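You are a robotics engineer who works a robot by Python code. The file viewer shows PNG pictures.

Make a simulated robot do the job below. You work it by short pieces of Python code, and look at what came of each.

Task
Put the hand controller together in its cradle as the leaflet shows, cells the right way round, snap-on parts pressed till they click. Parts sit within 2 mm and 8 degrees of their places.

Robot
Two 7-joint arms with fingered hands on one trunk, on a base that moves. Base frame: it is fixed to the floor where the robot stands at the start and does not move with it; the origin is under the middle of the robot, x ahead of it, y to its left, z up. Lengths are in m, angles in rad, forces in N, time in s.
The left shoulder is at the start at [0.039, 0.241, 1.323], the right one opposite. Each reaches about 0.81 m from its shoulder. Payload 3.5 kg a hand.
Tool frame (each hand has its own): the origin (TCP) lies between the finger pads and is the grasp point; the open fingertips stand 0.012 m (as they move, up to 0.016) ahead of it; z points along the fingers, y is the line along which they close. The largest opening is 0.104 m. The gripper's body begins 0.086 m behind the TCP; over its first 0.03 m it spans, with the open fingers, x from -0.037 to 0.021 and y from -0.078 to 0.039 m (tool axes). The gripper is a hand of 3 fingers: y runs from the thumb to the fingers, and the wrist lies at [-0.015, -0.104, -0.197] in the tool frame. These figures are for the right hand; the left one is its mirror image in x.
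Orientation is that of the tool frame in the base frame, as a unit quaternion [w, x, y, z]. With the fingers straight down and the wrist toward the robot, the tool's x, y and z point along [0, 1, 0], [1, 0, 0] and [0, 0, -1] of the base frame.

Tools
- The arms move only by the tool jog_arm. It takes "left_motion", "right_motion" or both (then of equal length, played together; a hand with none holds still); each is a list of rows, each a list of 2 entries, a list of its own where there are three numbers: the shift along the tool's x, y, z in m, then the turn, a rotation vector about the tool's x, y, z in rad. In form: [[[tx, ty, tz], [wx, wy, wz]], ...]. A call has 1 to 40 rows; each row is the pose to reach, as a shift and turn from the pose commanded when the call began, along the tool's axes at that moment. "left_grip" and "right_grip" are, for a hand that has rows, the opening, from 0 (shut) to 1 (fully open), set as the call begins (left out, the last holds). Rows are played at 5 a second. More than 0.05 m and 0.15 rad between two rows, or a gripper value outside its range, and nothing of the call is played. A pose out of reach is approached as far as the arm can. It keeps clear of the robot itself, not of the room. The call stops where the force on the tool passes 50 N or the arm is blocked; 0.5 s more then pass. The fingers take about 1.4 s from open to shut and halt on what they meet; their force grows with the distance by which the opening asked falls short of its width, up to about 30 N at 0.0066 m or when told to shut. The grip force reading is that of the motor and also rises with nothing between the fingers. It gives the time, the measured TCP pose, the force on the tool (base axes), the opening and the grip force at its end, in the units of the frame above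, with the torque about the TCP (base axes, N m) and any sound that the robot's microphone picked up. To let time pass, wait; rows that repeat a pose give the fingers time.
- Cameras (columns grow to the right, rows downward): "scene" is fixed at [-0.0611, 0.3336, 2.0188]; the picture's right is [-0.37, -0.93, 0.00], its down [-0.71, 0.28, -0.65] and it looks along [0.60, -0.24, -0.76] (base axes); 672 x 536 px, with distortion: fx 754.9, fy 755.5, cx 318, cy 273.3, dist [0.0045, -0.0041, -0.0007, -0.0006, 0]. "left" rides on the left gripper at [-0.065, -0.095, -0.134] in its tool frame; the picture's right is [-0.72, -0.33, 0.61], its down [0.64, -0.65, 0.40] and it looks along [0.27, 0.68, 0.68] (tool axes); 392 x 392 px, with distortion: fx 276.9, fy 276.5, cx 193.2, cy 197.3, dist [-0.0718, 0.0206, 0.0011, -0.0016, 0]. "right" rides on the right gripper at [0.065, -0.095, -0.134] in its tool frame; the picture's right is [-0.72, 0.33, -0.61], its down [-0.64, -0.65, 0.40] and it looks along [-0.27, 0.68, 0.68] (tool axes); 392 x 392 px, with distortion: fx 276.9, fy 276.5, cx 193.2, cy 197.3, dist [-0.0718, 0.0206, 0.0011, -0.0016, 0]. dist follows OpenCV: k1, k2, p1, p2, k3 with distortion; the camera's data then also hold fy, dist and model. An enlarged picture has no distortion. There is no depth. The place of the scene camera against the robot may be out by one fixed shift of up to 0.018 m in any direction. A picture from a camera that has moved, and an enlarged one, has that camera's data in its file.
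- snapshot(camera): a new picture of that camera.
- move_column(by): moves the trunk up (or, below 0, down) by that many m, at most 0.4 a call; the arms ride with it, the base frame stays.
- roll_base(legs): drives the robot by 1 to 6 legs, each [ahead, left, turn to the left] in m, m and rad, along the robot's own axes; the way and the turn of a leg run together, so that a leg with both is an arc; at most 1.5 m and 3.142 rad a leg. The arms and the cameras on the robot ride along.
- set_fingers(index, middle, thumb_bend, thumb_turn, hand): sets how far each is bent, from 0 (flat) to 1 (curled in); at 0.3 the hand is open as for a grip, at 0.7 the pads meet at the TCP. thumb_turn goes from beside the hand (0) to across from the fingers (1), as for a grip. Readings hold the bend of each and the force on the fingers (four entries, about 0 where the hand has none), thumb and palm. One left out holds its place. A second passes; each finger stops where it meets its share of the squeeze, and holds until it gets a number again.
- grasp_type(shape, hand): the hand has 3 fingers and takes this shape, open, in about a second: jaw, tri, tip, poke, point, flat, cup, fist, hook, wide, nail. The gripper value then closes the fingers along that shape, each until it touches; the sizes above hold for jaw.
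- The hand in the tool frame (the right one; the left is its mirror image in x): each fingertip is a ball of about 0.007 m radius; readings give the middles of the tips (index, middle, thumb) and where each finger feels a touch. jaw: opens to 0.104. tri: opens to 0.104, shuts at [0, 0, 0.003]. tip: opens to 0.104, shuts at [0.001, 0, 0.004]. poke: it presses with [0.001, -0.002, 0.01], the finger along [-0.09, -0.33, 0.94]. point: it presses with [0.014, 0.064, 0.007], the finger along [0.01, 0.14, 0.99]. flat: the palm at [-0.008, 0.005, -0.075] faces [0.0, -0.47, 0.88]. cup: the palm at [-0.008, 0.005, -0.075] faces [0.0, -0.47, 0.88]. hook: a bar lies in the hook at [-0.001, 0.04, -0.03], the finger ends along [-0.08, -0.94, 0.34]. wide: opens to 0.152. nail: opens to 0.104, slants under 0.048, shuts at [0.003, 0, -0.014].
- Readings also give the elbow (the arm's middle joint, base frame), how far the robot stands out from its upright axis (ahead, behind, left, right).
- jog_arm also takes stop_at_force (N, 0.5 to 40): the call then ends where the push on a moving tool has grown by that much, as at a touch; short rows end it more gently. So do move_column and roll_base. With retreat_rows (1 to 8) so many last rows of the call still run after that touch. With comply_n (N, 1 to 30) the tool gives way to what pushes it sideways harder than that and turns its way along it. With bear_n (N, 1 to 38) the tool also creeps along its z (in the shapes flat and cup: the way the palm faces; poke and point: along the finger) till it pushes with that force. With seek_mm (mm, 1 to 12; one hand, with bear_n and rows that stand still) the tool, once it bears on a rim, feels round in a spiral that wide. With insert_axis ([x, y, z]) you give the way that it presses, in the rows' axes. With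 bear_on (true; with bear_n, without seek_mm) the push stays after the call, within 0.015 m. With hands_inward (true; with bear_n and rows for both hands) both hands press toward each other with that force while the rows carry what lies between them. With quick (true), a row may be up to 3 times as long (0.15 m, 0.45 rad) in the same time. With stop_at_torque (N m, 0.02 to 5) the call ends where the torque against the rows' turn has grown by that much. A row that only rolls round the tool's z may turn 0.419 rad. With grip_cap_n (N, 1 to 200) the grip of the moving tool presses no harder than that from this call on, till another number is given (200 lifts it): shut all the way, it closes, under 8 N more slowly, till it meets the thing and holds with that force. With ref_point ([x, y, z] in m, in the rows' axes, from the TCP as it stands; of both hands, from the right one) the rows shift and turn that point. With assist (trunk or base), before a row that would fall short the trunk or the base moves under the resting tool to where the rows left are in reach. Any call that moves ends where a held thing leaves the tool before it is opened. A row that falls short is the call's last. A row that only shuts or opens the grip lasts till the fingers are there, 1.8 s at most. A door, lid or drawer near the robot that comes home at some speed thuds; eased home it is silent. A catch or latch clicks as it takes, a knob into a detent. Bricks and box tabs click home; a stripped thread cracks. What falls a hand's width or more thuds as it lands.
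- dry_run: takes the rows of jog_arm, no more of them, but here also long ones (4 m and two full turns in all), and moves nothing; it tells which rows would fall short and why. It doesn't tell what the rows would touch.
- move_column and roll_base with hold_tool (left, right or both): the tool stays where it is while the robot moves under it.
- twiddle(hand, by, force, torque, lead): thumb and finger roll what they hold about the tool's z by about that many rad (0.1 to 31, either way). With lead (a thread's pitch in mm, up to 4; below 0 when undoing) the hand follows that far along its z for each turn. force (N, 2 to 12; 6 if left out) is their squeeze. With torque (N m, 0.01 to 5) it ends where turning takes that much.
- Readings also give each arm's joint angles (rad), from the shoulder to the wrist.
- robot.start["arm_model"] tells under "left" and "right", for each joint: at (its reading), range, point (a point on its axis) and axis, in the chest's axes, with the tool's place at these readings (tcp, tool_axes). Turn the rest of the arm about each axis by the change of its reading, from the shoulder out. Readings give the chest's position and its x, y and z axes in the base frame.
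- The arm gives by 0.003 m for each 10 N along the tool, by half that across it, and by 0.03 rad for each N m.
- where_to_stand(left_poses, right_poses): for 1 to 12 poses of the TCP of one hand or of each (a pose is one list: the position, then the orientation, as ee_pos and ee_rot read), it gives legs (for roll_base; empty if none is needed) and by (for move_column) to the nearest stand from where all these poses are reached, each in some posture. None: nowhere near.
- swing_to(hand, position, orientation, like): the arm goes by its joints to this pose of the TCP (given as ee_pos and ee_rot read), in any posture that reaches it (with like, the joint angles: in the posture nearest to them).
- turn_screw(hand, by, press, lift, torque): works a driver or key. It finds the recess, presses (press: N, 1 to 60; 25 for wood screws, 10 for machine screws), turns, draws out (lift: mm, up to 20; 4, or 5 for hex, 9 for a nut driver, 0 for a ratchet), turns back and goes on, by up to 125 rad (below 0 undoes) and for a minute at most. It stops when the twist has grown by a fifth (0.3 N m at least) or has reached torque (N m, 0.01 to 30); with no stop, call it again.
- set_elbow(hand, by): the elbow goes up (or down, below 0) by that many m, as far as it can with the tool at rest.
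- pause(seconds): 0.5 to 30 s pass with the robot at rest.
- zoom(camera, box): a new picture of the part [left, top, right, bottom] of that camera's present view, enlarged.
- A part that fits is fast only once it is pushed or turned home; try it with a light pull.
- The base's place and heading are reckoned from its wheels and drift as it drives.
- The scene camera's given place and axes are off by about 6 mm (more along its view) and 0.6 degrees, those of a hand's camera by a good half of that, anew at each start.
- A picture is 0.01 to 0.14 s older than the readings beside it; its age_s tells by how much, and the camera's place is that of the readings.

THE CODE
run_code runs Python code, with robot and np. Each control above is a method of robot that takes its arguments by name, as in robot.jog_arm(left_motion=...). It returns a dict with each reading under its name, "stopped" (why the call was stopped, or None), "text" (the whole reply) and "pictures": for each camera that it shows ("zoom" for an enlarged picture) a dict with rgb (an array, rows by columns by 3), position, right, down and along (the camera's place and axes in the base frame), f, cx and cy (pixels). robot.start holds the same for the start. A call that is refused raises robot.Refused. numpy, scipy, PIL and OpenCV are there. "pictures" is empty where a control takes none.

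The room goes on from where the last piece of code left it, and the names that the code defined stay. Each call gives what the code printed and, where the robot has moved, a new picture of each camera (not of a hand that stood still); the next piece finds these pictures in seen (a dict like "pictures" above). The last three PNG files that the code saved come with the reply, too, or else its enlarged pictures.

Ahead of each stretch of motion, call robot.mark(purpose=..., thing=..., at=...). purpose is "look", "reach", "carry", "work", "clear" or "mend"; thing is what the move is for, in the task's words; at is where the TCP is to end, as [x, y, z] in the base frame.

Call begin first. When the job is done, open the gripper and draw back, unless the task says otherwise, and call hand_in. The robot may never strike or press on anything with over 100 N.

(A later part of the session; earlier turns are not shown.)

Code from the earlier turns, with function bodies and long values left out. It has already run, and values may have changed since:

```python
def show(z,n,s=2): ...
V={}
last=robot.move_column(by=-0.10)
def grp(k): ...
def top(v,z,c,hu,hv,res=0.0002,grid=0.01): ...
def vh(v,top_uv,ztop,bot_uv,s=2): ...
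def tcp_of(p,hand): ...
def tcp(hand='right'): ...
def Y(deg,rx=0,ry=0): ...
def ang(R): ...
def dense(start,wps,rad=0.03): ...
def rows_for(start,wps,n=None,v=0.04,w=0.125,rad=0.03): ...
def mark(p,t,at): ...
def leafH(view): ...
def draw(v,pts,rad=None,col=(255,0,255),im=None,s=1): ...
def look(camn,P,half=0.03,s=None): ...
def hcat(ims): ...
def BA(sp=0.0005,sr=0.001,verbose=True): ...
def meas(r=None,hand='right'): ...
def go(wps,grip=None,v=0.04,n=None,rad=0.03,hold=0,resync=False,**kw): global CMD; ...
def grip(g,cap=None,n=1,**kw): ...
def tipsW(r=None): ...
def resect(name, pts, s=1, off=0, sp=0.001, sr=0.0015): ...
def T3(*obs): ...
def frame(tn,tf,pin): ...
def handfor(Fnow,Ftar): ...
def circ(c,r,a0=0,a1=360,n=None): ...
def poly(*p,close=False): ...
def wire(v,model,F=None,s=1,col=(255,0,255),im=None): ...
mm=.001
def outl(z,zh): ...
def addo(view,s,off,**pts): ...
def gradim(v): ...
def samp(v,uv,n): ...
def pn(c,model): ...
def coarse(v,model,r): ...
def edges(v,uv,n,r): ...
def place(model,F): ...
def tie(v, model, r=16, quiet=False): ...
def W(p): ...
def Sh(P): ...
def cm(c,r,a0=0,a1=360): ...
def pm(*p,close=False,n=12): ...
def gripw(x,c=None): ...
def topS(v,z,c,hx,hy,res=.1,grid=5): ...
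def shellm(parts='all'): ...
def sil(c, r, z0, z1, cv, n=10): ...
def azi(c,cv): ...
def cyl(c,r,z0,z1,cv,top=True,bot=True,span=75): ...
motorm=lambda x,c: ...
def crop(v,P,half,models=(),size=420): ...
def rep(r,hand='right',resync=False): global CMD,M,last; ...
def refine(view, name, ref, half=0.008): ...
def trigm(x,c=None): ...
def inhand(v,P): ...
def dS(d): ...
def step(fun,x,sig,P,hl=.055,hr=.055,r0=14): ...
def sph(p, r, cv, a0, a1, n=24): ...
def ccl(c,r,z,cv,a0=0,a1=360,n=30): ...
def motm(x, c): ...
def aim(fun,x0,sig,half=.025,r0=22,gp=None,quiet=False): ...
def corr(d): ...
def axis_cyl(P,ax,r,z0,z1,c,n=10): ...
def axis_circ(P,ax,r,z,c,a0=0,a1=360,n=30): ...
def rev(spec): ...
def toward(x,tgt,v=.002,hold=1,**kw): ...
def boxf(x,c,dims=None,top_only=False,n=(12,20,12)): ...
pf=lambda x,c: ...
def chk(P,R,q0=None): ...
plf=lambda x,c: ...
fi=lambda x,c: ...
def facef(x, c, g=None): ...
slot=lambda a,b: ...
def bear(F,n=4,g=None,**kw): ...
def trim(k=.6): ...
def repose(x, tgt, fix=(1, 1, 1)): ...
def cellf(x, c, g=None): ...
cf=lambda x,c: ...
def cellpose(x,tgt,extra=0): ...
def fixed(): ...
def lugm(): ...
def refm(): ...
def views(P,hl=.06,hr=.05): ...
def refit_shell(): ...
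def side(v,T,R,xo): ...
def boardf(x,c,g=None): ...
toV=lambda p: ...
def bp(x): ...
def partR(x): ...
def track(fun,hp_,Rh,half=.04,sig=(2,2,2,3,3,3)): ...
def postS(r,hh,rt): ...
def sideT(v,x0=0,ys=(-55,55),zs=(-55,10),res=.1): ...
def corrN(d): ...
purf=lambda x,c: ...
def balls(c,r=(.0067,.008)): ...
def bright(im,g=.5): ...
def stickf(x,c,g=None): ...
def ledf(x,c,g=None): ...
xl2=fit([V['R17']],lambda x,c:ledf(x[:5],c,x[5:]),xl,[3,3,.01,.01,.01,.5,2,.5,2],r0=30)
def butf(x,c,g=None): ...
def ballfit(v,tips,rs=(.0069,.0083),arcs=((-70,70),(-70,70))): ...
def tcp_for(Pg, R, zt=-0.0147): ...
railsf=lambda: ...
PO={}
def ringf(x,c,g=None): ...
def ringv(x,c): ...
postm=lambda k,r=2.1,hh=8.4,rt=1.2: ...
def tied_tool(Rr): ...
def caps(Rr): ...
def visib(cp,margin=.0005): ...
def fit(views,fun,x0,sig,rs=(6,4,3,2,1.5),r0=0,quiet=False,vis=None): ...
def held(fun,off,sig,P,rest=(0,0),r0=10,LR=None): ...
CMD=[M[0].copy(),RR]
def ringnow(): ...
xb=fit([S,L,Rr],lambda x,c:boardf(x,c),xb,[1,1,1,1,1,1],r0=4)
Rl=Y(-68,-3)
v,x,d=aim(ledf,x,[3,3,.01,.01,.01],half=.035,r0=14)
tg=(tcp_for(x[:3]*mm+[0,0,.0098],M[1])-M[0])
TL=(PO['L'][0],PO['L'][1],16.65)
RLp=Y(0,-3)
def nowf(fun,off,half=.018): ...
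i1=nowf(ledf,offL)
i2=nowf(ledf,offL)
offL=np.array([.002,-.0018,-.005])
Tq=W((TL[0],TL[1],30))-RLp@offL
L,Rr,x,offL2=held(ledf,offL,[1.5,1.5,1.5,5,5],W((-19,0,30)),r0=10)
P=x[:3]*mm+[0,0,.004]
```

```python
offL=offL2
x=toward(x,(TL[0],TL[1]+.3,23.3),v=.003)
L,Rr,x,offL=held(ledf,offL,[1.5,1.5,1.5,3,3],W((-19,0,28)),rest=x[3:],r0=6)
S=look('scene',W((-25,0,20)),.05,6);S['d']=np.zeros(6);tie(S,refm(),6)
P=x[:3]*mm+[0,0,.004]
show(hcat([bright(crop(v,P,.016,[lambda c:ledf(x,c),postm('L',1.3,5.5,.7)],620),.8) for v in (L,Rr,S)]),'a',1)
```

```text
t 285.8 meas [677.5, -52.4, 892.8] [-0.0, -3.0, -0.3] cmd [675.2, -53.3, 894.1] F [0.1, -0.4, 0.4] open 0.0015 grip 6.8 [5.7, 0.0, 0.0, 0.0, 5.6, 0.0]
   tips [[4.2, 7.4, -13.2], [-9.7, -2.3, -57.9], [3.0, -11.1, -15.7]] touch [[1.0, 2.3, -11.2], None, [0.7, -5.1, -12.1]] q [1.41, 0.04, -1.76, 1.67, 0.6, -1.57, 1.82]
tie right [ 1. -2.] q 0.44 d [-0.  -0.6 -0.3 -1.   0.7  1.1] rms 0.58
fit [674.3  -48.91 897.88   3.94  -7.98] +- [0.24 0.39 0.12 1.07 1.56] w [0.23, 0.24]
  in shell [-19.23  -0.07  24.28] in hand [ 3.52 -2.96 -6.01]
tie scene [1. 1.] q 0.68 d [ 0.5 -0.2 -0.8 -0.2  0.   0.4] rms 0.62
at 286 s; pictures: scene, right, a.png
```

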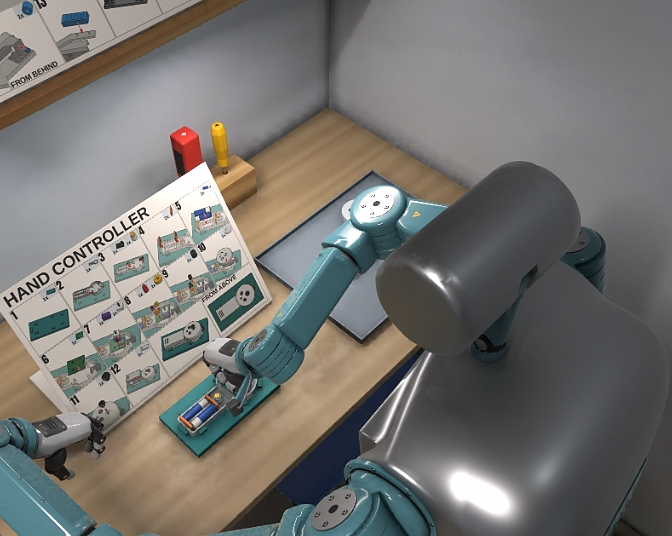

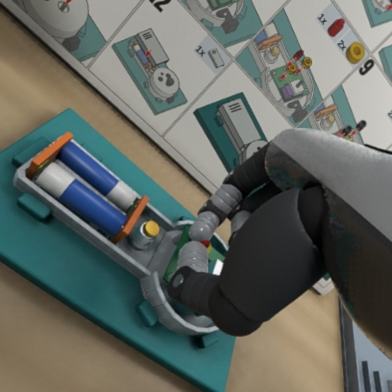

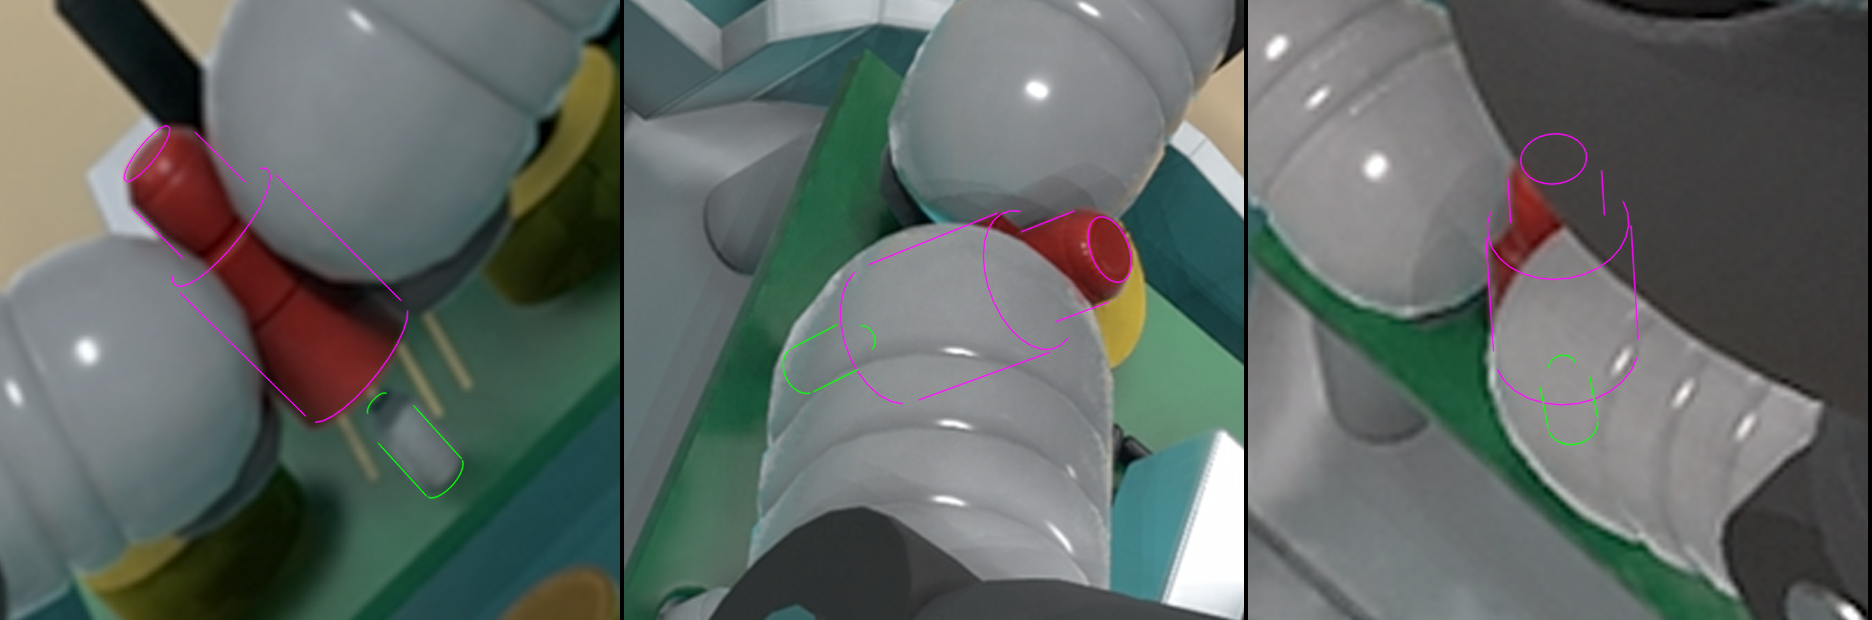

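```python
def led2(x,c,g=None):
    r,h1,r2,h2,r3,h3,hs=g if g is not None else LG2
    return rev([('c',r,0.1,80),('s',r,.5,h1-.3),('c',r,h1,180),('c',r2,h1+.1,80),('s',r2,h1+.6,h2-.2),('c',r2,h2,180),('c',r3,h3,180)])(x,c)
xl3=fit([V['R17']],lambda x,c:led2(x[:5],c,x[5:]),np.r_[xl2[:5],3.73,9.9,2.45,13.6,1.7,15.1,5.5],[1,1,.01,.01,.01,.2,.5,.2,.7,.3,.5,.01],r0=3,rs=(3,2,1.5,1.2))
LG2=xl3[5:]
i0=bright(crop(V['R17'],xl3[:3]*mm+[0,0,.008],.009,[lambda c:led2(xl3[:5],c)],620),.7)
vi=visib(caps(Rr),.0002)
for l0 in (0,-4,-8):
    x0=np.r_[x[0],x[1]-(l0+8)*.26,x[2],3,l0]
    xx=fit([L,Rr],led2,x0,[1.5,1.5,1.5,5,5],rs=(3,2,1.5,1.2),vis=vi);print('  ',Sh(xx[:3]*mm).round(2))
    if l0==-4: xm_=xx
P=xm_[:3]*mm+[0,0,.008]
show(hcat([i0]+[bright(crop(v,P,.011,[lambda c:led2(xm_,c)],620),.7) for v in (L,Rr)]),'a',1)
```

```text
fit [ 612.3  -531.7   865.3     0.      0.      3.74   10.08    2.49   13.86
    1.82   14.95    5.5 ] +- [0.13 0.04 0.01 0.01 0.01 0.05 0.2  0.08 0.27 0.08 0.2  0.01] w [0.51]
fit [674.25 -50.31 897.93   3.66  -1.76] +- [0.24 0.42 0.11 1.07 1.7 ] w [0.14, 0.16]
   [-17.83  -0.14  24.33]
fit [674.4  -49.64 897.86   3.32  -4.89] +- [0.23 0.39 0.12 1.01 1.59] w [0.14, 0.16]
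   [-18.51   0.03  24.26]
fit [674.51 -49.07 897.94   2.5   -7.03] +- [0.22 0.38 0.11 1.01 1.55] w [0.19, 0.13]
   [-19.07   0.14  24.34]
at 286 s; pictures: a.png
```

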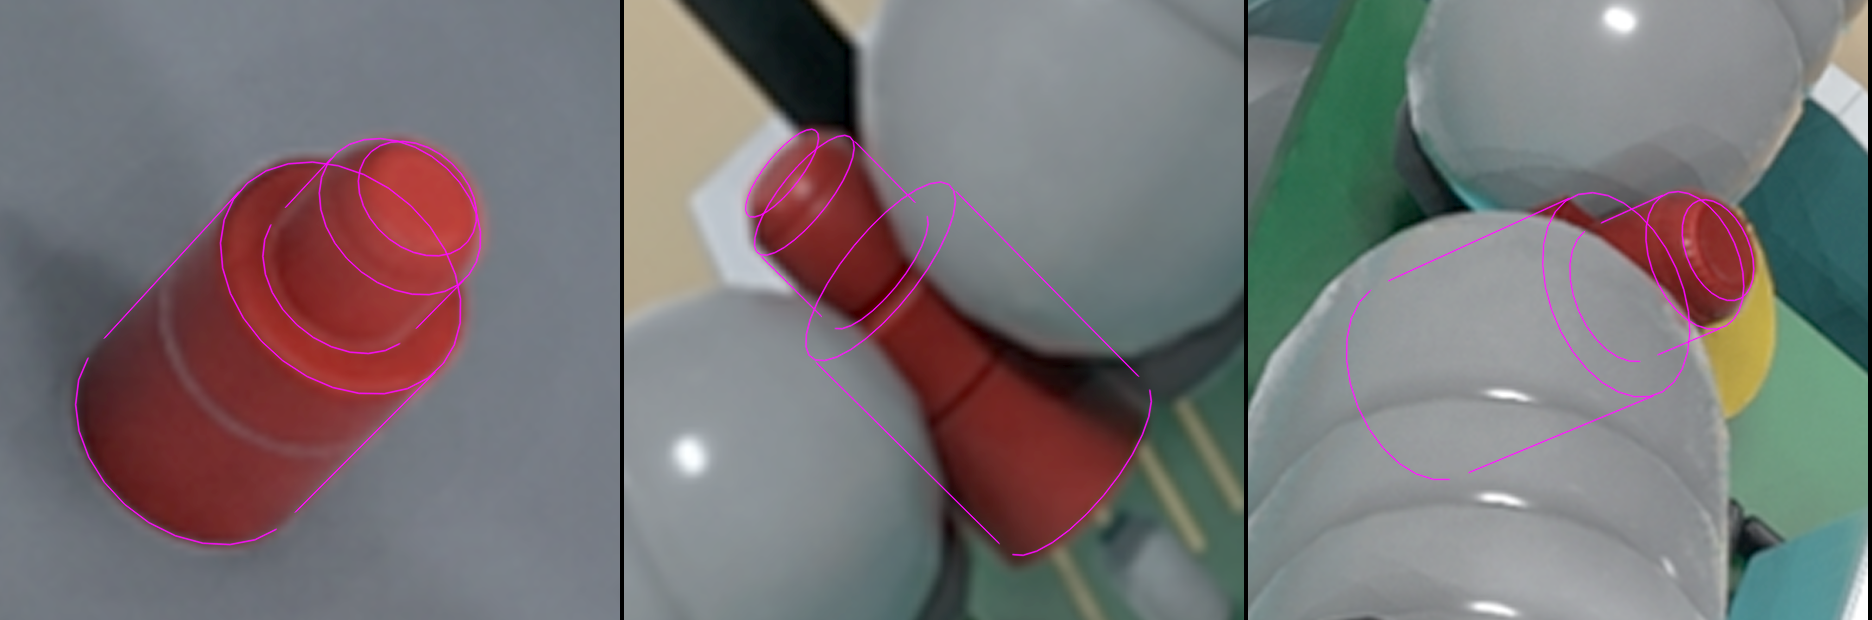

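```python
x=xm_;T_,R_=tied_tool(Rr);offL=R_.T@(x[:3]*mm-T_)
d=W((TL[0],TL[1]+.1,20.4))-x[:3]*mm
go([(CMD[0]+[d[0],d[1],-.0012],CMD[1]),(CMD[0]+d,CMD[1])],v=.0012,rad=.0005,hold=0)
L,Rr,x,offL=held(led2,offL,[1,1,1,2,2],W((-19,0,25)),rest=x[3:],r0=5)
P=x[:3]*mm+[0,0,.004]
show(hcat([bright(crop(v,P,.016,[lambda c:led2(x,c),postm('L',1.3,5.5,.7)],700),.8) for v in (L,Rr)]),'a',1)
```

```text
t 287.5 meas [677.2, -52.9, 889.3] [-0.1, -2.9, -0.3] cmd [675.8, -52.6, 890.2] F [0.2, 0.2, 0.0] open 0.0015 grip 7.0 [5.7, 0.0, 0.0, 0.1, 5.5, 0.0]
   tips [[4.2, 7.4, -13.2], [-9.7, -2.3, -57.9], [3.0, -11.1, -15.7]] touch [[1.5, 2.0, -10.7], None, [0.7, -4.8, -11.4]] q [1.41, 0.04, -1.76, 1.66, 0.59, -1.56, 1.82]
tie right [6. 2.] q 0.41 d [-0.  -0.  -0.7 -1.9  0.7  1.8] rms 0.56
fit [674.36 -49.15 894.58   2.91  -6.63] +- [0.21 0.32 0.12 1.03 1.35] w [0.14, 0.15]
  in shell [-18.99  -0.01  20.98] in hand [ 3.13 -2.86 -6.31]
at 287 s; pictures: scene, right, a.png
```

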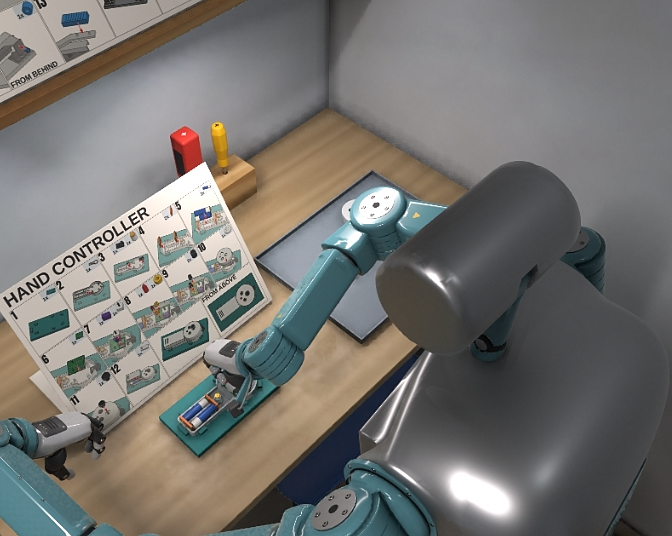

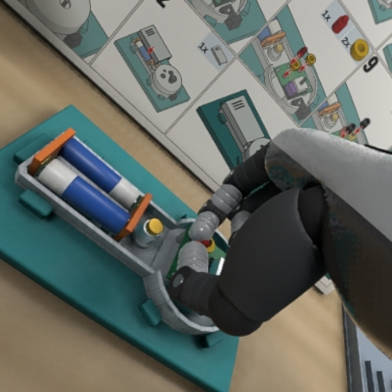

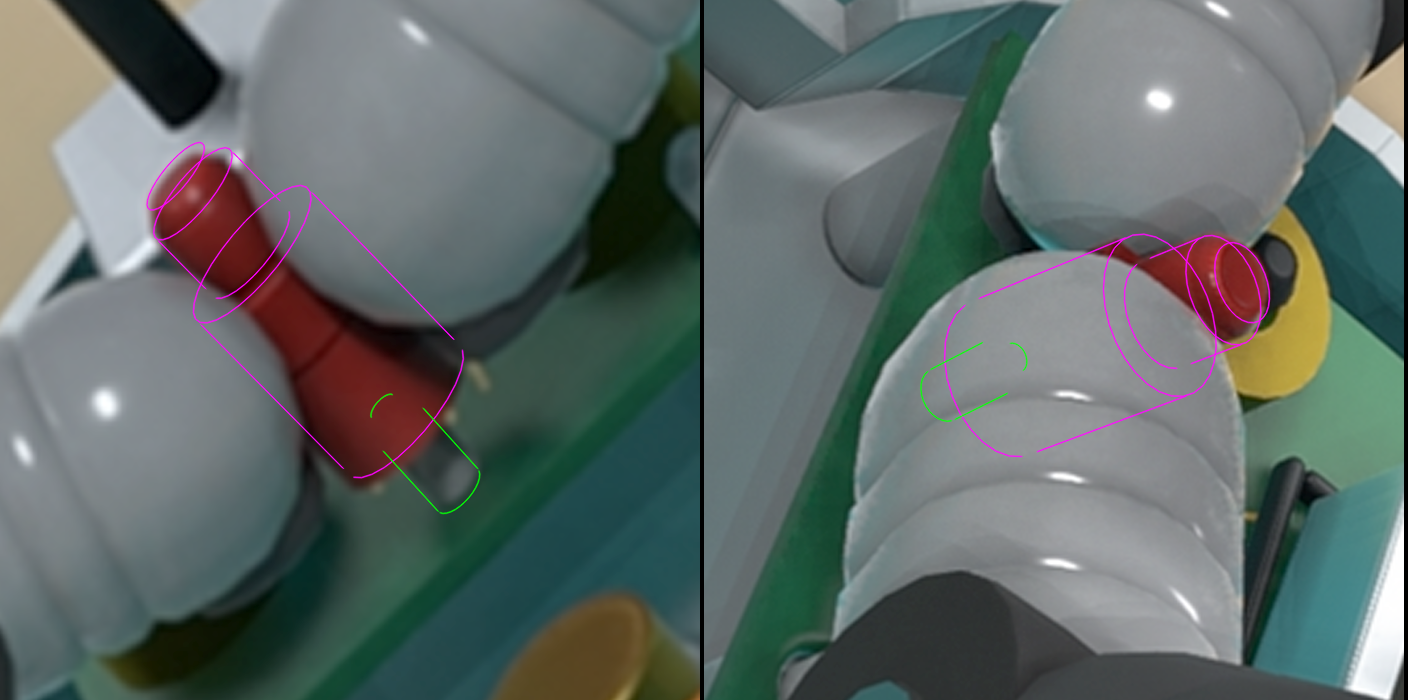

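```python
go([(CMD[0]+[.0003,.0002,-.0012],CMD[1])],v=.0012,hold=0)
bear(2,3)
L,Rr,x,offL=held(led2,offL,[1,1,1,2,2],W((-19,0,25)),rest=x[3:],r0=5)
P=x[:3]*mm+[0,0,.004]
show(hcat([bright(crop(v,P,.018,[lambda c:led2(x,c),postm('L',1.3,5.5,.7)],700),.8) for v in (L,Rr)]),'a',1)
```

```text
t 288.6 meas [676.7, -52.9, 888.1] [-0.0, -2.9, -0.2] cmd [676.1, -52.4, 889.0] F [1.0, 0.2, -0.1] open 0.0014 grip 4.1 [3.0, 0.0, 0.0, 0.0, 3.0, 0.0]
   tips [[3.3, 6.0, -13.3], [-8.2, -2.9, -55.8], [2.3, -11.7, -15.2]] touch [[1.6, 1.6, -12.3], None, [1.2, -4.5, -12.6]] q [1.4, 0.04, -1.76, 1.66, 0.59, -1.56, 1.82]
t 289.7 meas [676.9, -53.0, 886.2] [-0.1, -3.0, -0.3] cmd [676.1, -52.4, 889.0] F [-0.1, 0.2, 0.0] open 0.0014 grip 5.2 [4.2, 0.0, 0.1, 0.0, 4.2, 0.0]
   tips [[3.3, 6.0, -13.3], [-8.6, -2.6, -55.8], [2.3, -11.7, -15.2]] touch [[0.7, 1.5, -11.0], None, [0.8, -5.9, -11.8]] q [1.4, 0.04, -1.77, 1.66, 0.59, -1.56, 1.82]
tie right [8. 5.] q 0.37 d [ 1.4  0.4 -0.9 -2.1  0.4  2.8] rms 0.61
fit [673.96 -49.37 891.28   4.2   -7.41] +- [0.21 0.29 0.12 0.92 1.24] w [0.13, 0.17]
  in shell [-18.78  -0.41  17.68] in hand [ 2.65 -3.15 -6.13]
at 290 s; pictures: scene, right, a.png
```

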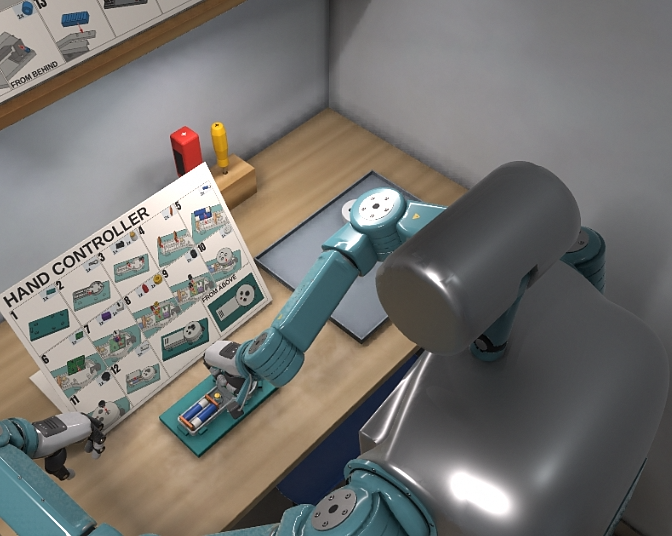

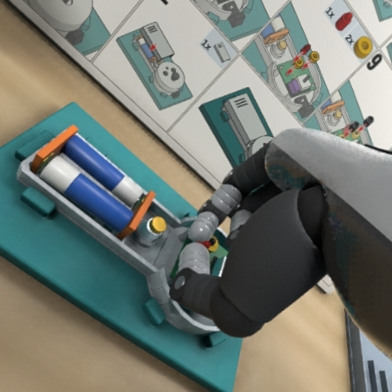

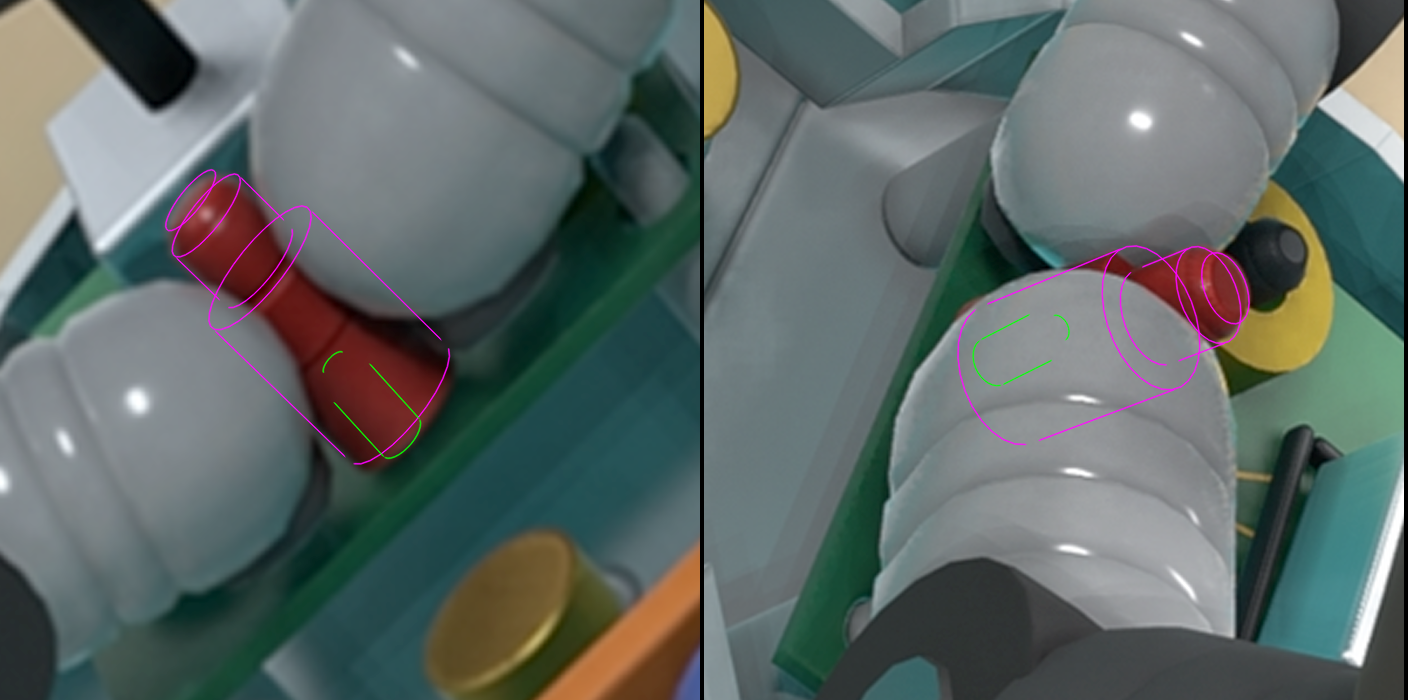

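```python
bear(2,2)
mark('clear','red LED',CMD[0]+[0,-.02,.04])
CMD[0]=M[0].copy()
go([(CMD[0]+[0,0,.0004],CMD[1])],grip=.095,n=1,hold=1)
go([(CMD[0]+[0,0,.024],CMD[1]),(CMD[0]+[0,-.025,.042],Y(0))],v=.012,rad=.006)
L,Rr,x=step(led2,np.r_[W(TL)*1000,0,0],[2,2,2,4,4],W((-12,0,22)),r0=8);XLE=x
S=look('scene',W((-10,0,17)),.06,6);S['d']=np.zeros(6);tie(S,refm(),6)
P=W((-12,0,22))
show(hcat([bright(crop(v,P,.026,[lambda c:led2(x,c)],620),.8) for v in (L,Rr,S)]),'a',1)
```

```text
t 290.5 meas [676.9, -52.7, 885.3] [-0.1, -2.9, -0.3] cmd [676.9, -53.0, 885.6] F [-0.2, 0.0, 0.6] open 0.0021 grip 6.3 [5.6, 0.1, 0.0, 0.1, 6.2, 0.0]
   tips [[3.3, 6.0, -13.3], [-9.0, -1.8, -58.2], [3.5, -10.7, -14.6]] touch [[2.2, 0.8, -11.6], None, [1.7, -5.6, -11.8]] q [1.4, 0.04, -1.77, 1.66, 0.58, -1.56, 1.83]
t 292.1 meas [677.2, -52.6, 885.6] [-0.1, -2.9, -0.2] cmd [676.9, -52.7, 885.7] F [1.9, 0.1, 2.1] open 0.0109 grip 0.1 [0.1, 0.0, 0.0, 0.1, 2.7, 0.0]
   tips [[4.3, 9.6, -12.8], [-8.3, -2.0, -58.3], [2.9, -14.4, -15.7]] touch [None, None, [2.2, -19.5, -8.9]] q [1.4, 0.04, -1.77, 1.66, 0.59, -1.56, 1.82]
t 293.9 meas [677.2, -78.9, 927.9] [-0.1, 0.1, 0.0] cmd [676.9, -77.7, 927.7] F [0.3, 0.1, -0.7] open 0.0108 grip 0.1 [0.0, 0.0, 0.0, 0.0, 0.0, 0.1]
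   tips [[2.8, 12.0, -13.0], [-9.0, -3.9, -47.4], [3.2, -13.0, -15.2]] touch [] q [1.46, 0.15, -1.67, 1.79, 0.7, -1.61, 1.76]
tie right [4. 4.] q 0.55 d [ 0.8 -1.3 -1.4 -2.1  0.8  3.7] rms 0.54
fit [675.25 -48.74 890.48   0.5   -0.34] +- [0.08 0.07 0.06 0.37 0.37] w [0.46, 0.46]
  in shell [-19.4    0.88  16.88]
tie scene [1. 1.] q 0.82 d [ 0.2  0.1 -0.  -0.3 -0.   0.6] rms 0.64
at 294 s; pictures: scene, right, a.png
```

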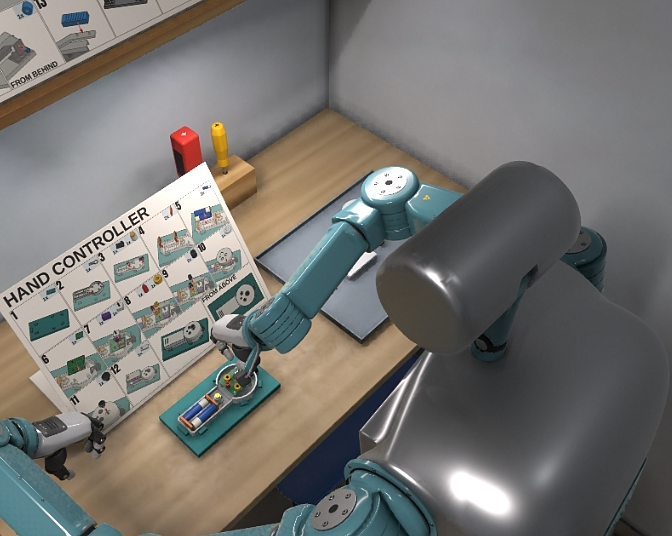

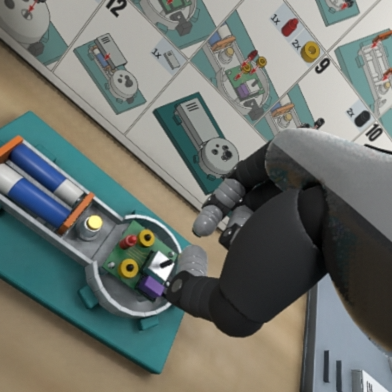

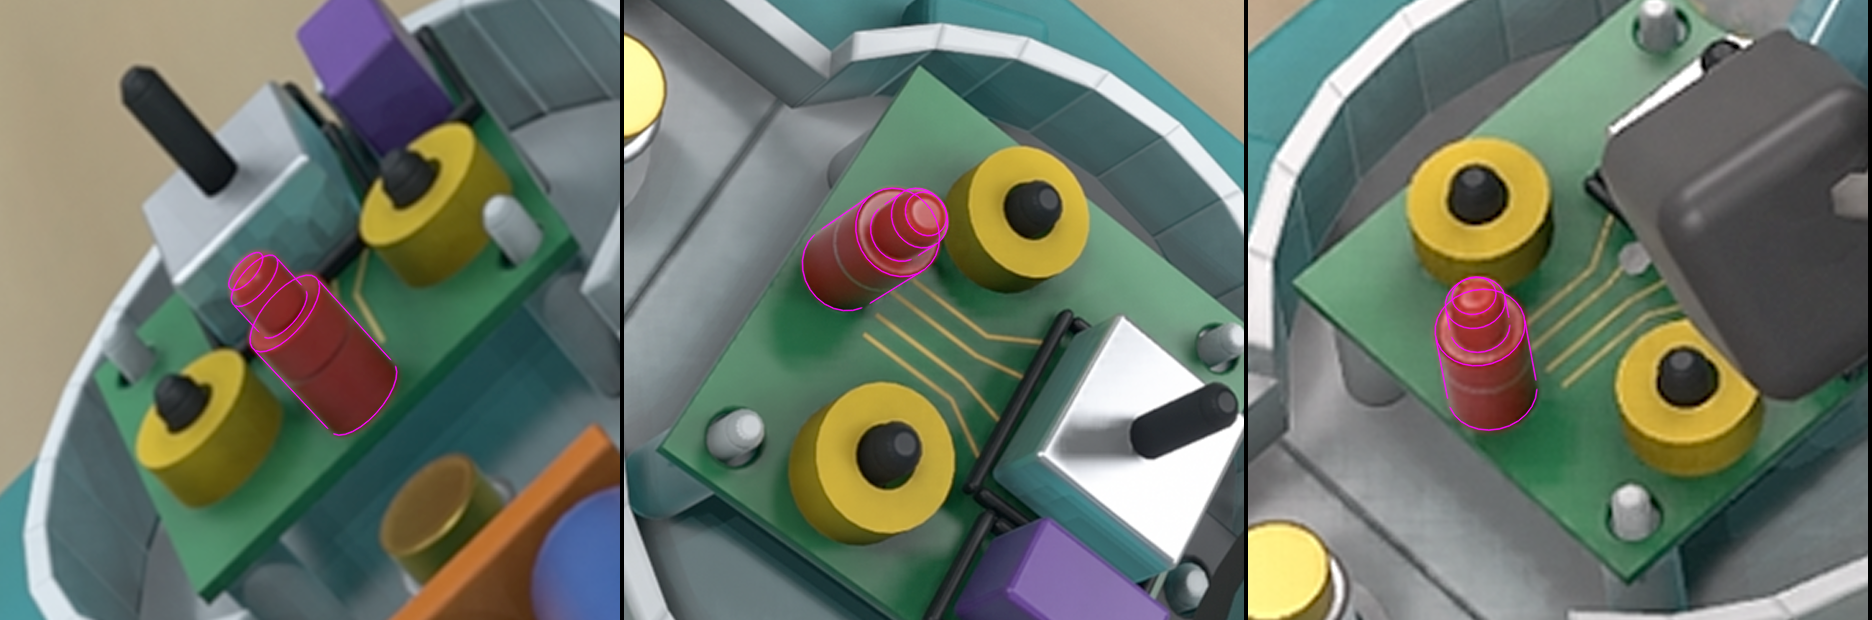

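```python
xb=fit([S,L,Rr],lambda x,c:boardf(x,c),xb,[1,1,1,1,1,1],r0=4);print(Sh(xb[:3]*mm));EXTRA=[np.array(l) for l in boardf(xb,None)][:4]
def tipS(x,c):
    P=W((x[0],x[1],16.65));ax=np.array([0,0,1.])
    return axis_cyl(P,ax,2.1,5.5,6.6,c,n=6)+[axis_circ(P,ax,1.05,x[2],c,-180,180,24),axis_circ(P,ax,2.1,6.6,c,-110,110,20)]
for k in 'NF':
    PO[k]=fit([S,L,Rr],tipS,PO[k],[.5,.5,.3],rs=(3,2,1.5));print(k,PO[k])
bd=Sh(xb[:3]*mm);print('from board',bd[:2]+[-7,13],bd[:2]+[-7,-13])
PB=np.array([.6555,-.6142,.8650]);Rb=Y(-10,-3.5)
mark('reach','black button',tcp_for(PB+[0,0,.010],Rb))
Th=tcp_for(PB+[0,0,.029],Rb)
trim(.6)
go([(np.array([.656,-.58,.925]),Rb),(Th+[0,0,.016],Rb),(Th,Rb)],grip=.185,v=.045,rad=.02,hold=1)
v,x,d=aim(butf,[*(PB*1000),0,0],[3,3,.01,.01,.01],half=.035);print(d*1000)
x=fit([v],butf,x,[3,3,.01,.01,.01],r0=10,vis=visib(caps(v)))
tg=(tcp_for(x[:3]*mm+[0,0,.010],M[1])-M[0]);print('to go',tg*1000)
show(bright(crop(v,x[:3]*mm+[0,0,.008],.025,[lambda c:butf(x,c)],700),.7),'a',1)
```

```text
fit [674.93 -66.02 890.28   0.18   0.06  -0.08] +- [0.03 0.03 0.05 0.06 0.12 0.11] w [0.42, 0.54, 0.45]
[-2.1203  0.4195 16.6762]
fit [ -9.51 -12.64   8.57] +- [0.07 0.06 0.1 ] w [0.42, 0.53, 0.32]
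N [ -9.5067 -12.6425   8.5673]
fit [-9.04 13.46  8.55] +- [0.08 0.07 0.11] w [0.41, 0.44, 0.32]
F [-9.0378 13.457   8.5453]
from board [-9.1203 13.4195] [ -9.1203 -12.5805]
t 297.4 meas [653.6, -616.1, 878.3] [-10.2, -3.4, 0.1] cmd [655.7, -617.5, 879.3] F [-0.2, -0.5, 0.2] open 0.0185 grip 0.0 [0.1, 0.1, 0.0, 0.0, 0.0, 0.0]
   tips [[2.8, 16.6, -13.0], [-8.8, -2.8, -46.4], [2.0, -17.3, -15.1]] touch [] q [1.4, 1.72, -1.86, 2.0, 0.58, -0.56, 1.17]
fit [ 655.3  -614.01  865.     -0.      0.  ] +- [0.06 0.05 0.01 0.01 0.01] w [0.42]
[  1.728    2.086  -13.2916]
fit [ 655.32 -614.02  865.     -0.     -0.  ] +- [0.06 0.05 0.01 0.01 0.01] w [0.41]
to go [  1.9327  -1.1833 -17.9763]
at 297 s; pictures: scene, right, a.png
```

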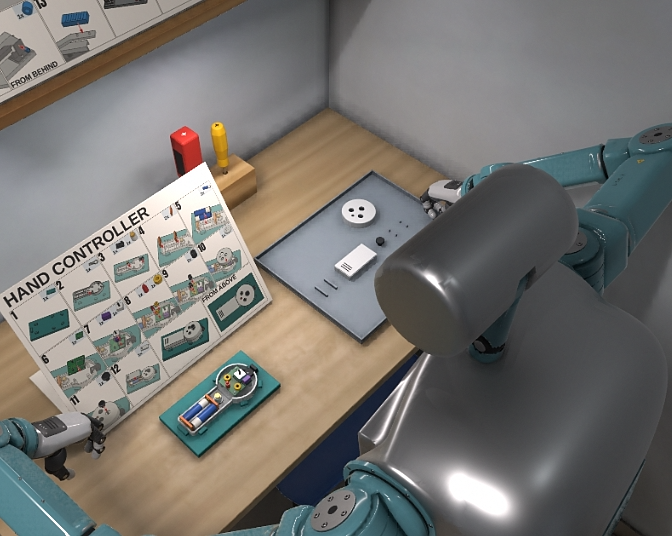

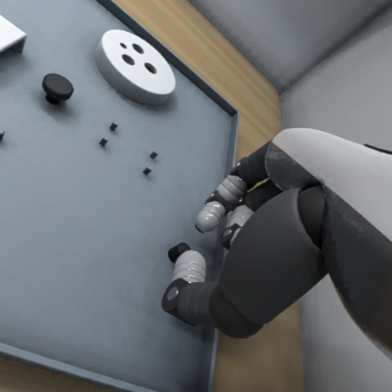

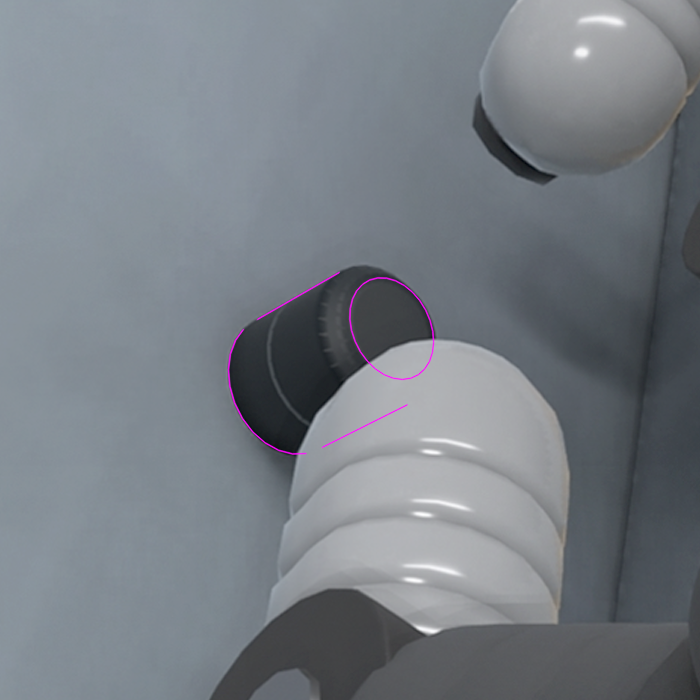

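```python
def but2(x,c):
    return rev([('c',5.2,0.15,80),('s',5.2,.5,10.6),('c',5.2,11,180),('c',3.65,12.9,180)])(x,c)
trim(.7)
go([(CMD[0]+[tg[0]*.9,tg[1]*.7,-.007],Rb),(CMD[0]+tg*[.9,.7,1],Rb)],v=.007,rad=.003,hold=0)
v,x,d=aim(but2,x,[3,3,.01,.01,.01],half=.035,r0=14)
x=fit([v],but2,x,[3,3,.01,.01,.01],r0=4,vis=visib(caps(v)))
tg=(tcp_for(x[:3]*mm+[0,0,.010],M[1])-M[0]);print('to go',tg*1000,M[1].T@tg*1000)
show(bright(crop(v,x[:3]*mm+[0,0,.008],.022,[lambda c:but2(x,c)],700),.7),'a',1)
```

```text
t 298.7 meas [656.4, -617.4, 860.7] [-10.3, -3.4, 0.1] cmd [656.0, -617.3, 860.6] F [0.4, -0.7, -0.3] open 0.0185 grip 0.0 [0.0, 0.0, 0.1, 0.0, 0.1, 0.0]
   tips [[2.8, 16.6, -13.0], [-8.8, -2.8, -46.4], [2.0, -17.3, -15.1]] touch [] q [1.38, 1.67, -1.9, 1.96, 0.5, -0.53, 1.26]
fit [ 655.93 -614.25  865.     -0.      0.  ] +- [0.05 0.04 0.01 0.01 0.01] w [0.42]
fit [ 655.93 -614.24  865.     -0.      0.  ] +- [0.05 0.04 0.01 0.01 0.01] w [0.41]
to go [-0.2409 -0.0962 -0.3997] [-0.1383 -0.2429  0.3859]
at 299 s; pictures: scene, right, a.png
```

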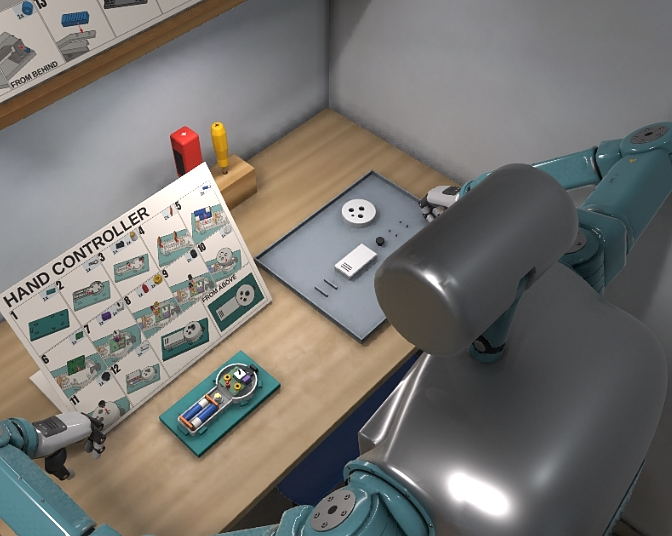

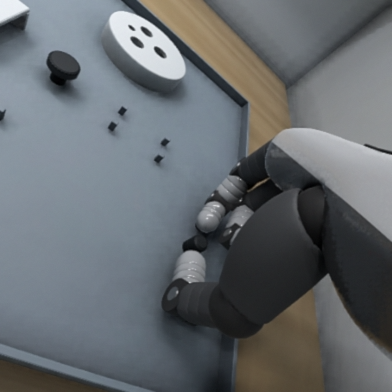

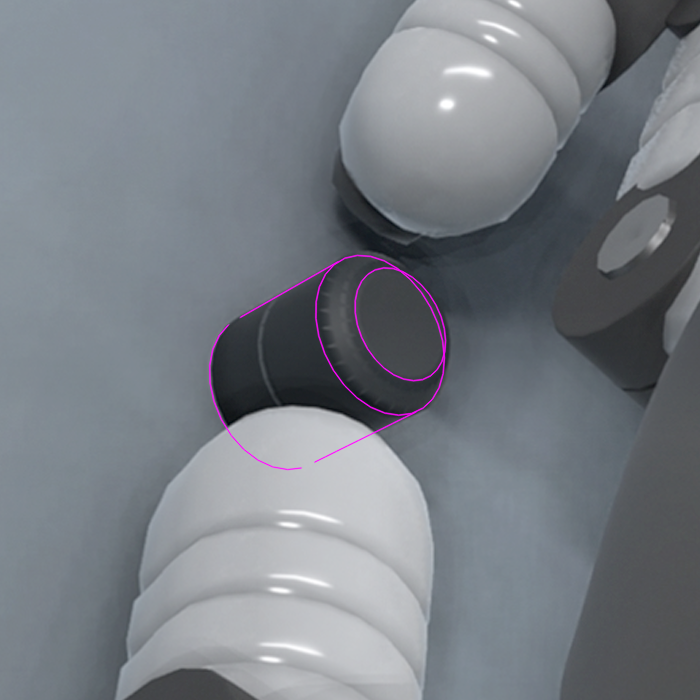

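```python
def but3(x,c,g=None):
    r,h1,r2,h2,hs=g if g is not None else BG3
    return rev([('c',r,0.15,80),('s',r,.5,h1-.4),('c',r,h1,180),('c',r2,h2,180)])(x,c)
xx=fit([v],lambda x,c:but3(x[:5],c,x[5:]),np.r_[x,5.2,11.3,3.65,13.1,4],[1,1,.01,.01,.01,.2,.5,.3,.5,.01],rs=(3,2,1.5,1.2),vis=visib(caps(v)));BG3=xx[5:]
go([(CMD[0]+[-.0002,0,-.0009],Rb)],grip=0,n=2,hold=3,grip_cap_n=7)
TN=(-9.3,-12.62,21.95)
mark('carry','black button',tcp_for(W(TN)+[0,0,.010],Rb))
offB=np.array([.003,-.0005,-.005])
i1=nowf(but3,offB)
if last['right_opening']>.003:
    go([(CMD[0]+[0,0,.02],Rb)],v=.006,rad=.002)
i2=nowf(but3,offB)
show(bright(hcat([i1,i2]),.7),'a',1.2)
```

```text
fit [ 656.09 -614.35  865.     -0.      0.      5.23   11.18    3.58   12.66
    4.  ] +- [0.1  0.09 0.01 0.01 0.01 0.05 0.17 0.04 0.13 0.01] w [0.49]
t 300.6 meas [655.9, -617.2, 859.4] [-10.2, -3.4, 0.0] cmd [655.8, -617.3, 859.7] F [-0.1, -0.0, 0.0] open 0.0053 grip 6.5 [5.5, 0.0, 0.0, 0.1, 5.5, 0.1]
   tips [[3.7, 8.5, -14.6], [-8.9, -3.4, -55.3], [1.7, -11.9, -15.8]] touch [[3.1, 4.3, -14.1], None, [4.0, -6.4, -15.0]] q [1.38, 1.67, -1.9, 1.95, 0.49, -0.52, 1.27]
fit [ 655.94 -614.71  864.35    2.     -0.56] +- [0.2  0.12 0.05 1.32 0.63] w [0.2]
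[ 2.4923 -0.1112 -4.9785]
t 302.1 meas [656.2, -617.7, 879.4] [-10.2, -3.4, 0.1] cmd [655.8, -617.3, 879.7] F [-0.4, 1.1, 0.3] open 0.0052 grip 6.9 [5.5, 0.0, 0.1, 0.0, 5.5, 0.0]
   tips [[3.7, 8.5, -14.6], [-9.3, -1.9, -57.5], [1.7, -11.9, -15.8]] touch [[3.5, 4.0, -14.0], None, [3.1, -7.4, -14.9]] q [1.38, 1.71, -1.84, 1.99, 0.6, -0.56, 1.16]
fit [ 656.31 -615.21  884.38    1.32   -0.46] +- [0.22 0.13 0.05 1.45 0.75] w [0.17]
[ 2.4324  0.0061 -4.9728]
at 302 s; pictures: scene, right, a.png
```

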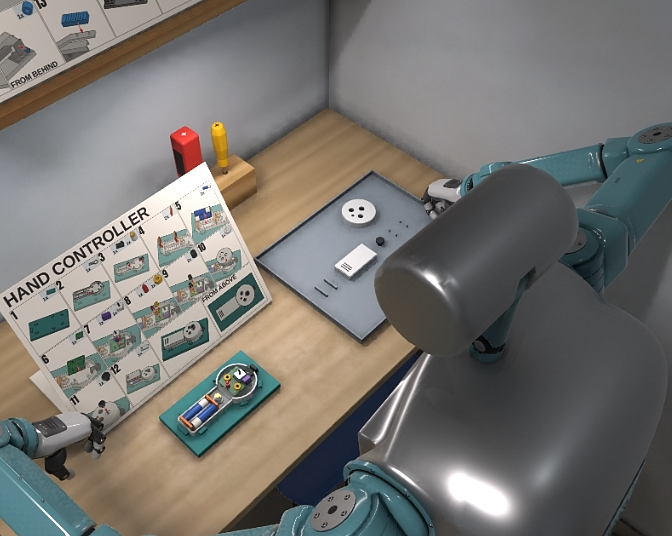

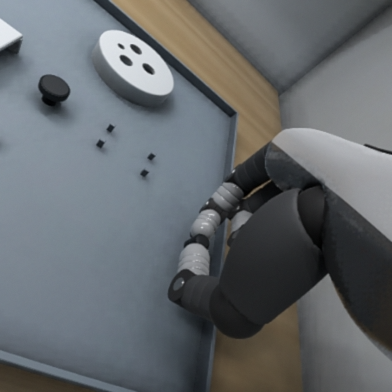

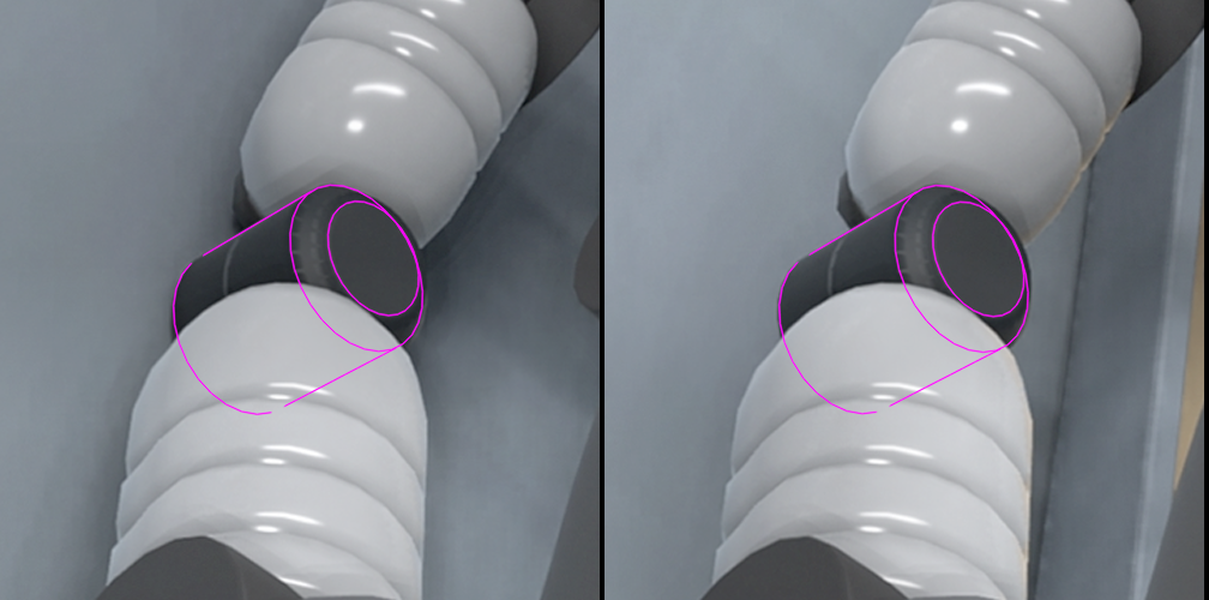

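```python
offB=np.array([.003,-.0012,-.0055])
Tq=W((TN[0],TN[1],33.5))-Rb@offB
go([(np.array([.657,-.58,.92]),Rb),(np.r_[Tq[:2]+[0,-.035],.921],Rb),(np.r_[Tq[:2],.918],Rb),(Tq,Rb)],v=.033,rad=.012,hold=1)
L,Rr,x,offB=held(but3,offB,[1.5,1.5,1.5,4,4],W((-10,-8,32)),r0=10)
P=x[:3]*mm
tipm=lambda p:(lambda c:tipS([p[0],p[1],8.55],c))
show(hcat([bright(crop(v,P,.022,[lambda c:but3(x,c),tipm(TN)],700),.6) for v in (L,Rr)]),'a',1)
```

```text
t 306.6 meas [664.4, -61.6, 901.7] [-10.2, -3.4, 0.1] cmd [662.8, -62.2, 901.7] F [0.2, -0.5, 0.3] open 0.0051 grip 7.5 [5.0, 0.0, 0.1, 0.1, 5.0, 0.0]
   tips [[3.7, 8.5, -14.6], [-9.3, -1.9, -57.5], [3.4, -11.9, -15.3]] touch [[4.0, 4.5, -13.6], None, [3.8, -7.4, -14.8]] q [1.39, 0.01, -1.72, 1.69, 0.61, -1.74, 1.96]
tie right [ 9. -3.] q 0.38 d [ 0.2  0.4 -0.9 -1.6  0.8  3.5] rms 0.53
fit [662.57 -56.03 908.22  -1.03   0.34] +- [0.18 0.13 0.11 0.98 0.61] w [0.19, 0.28]
  in shell [-12.21 -11.86  34.62] in hand [ 4.63 -1.9  -7.59]
at 307 s; pictures: scene, right, a.png
```

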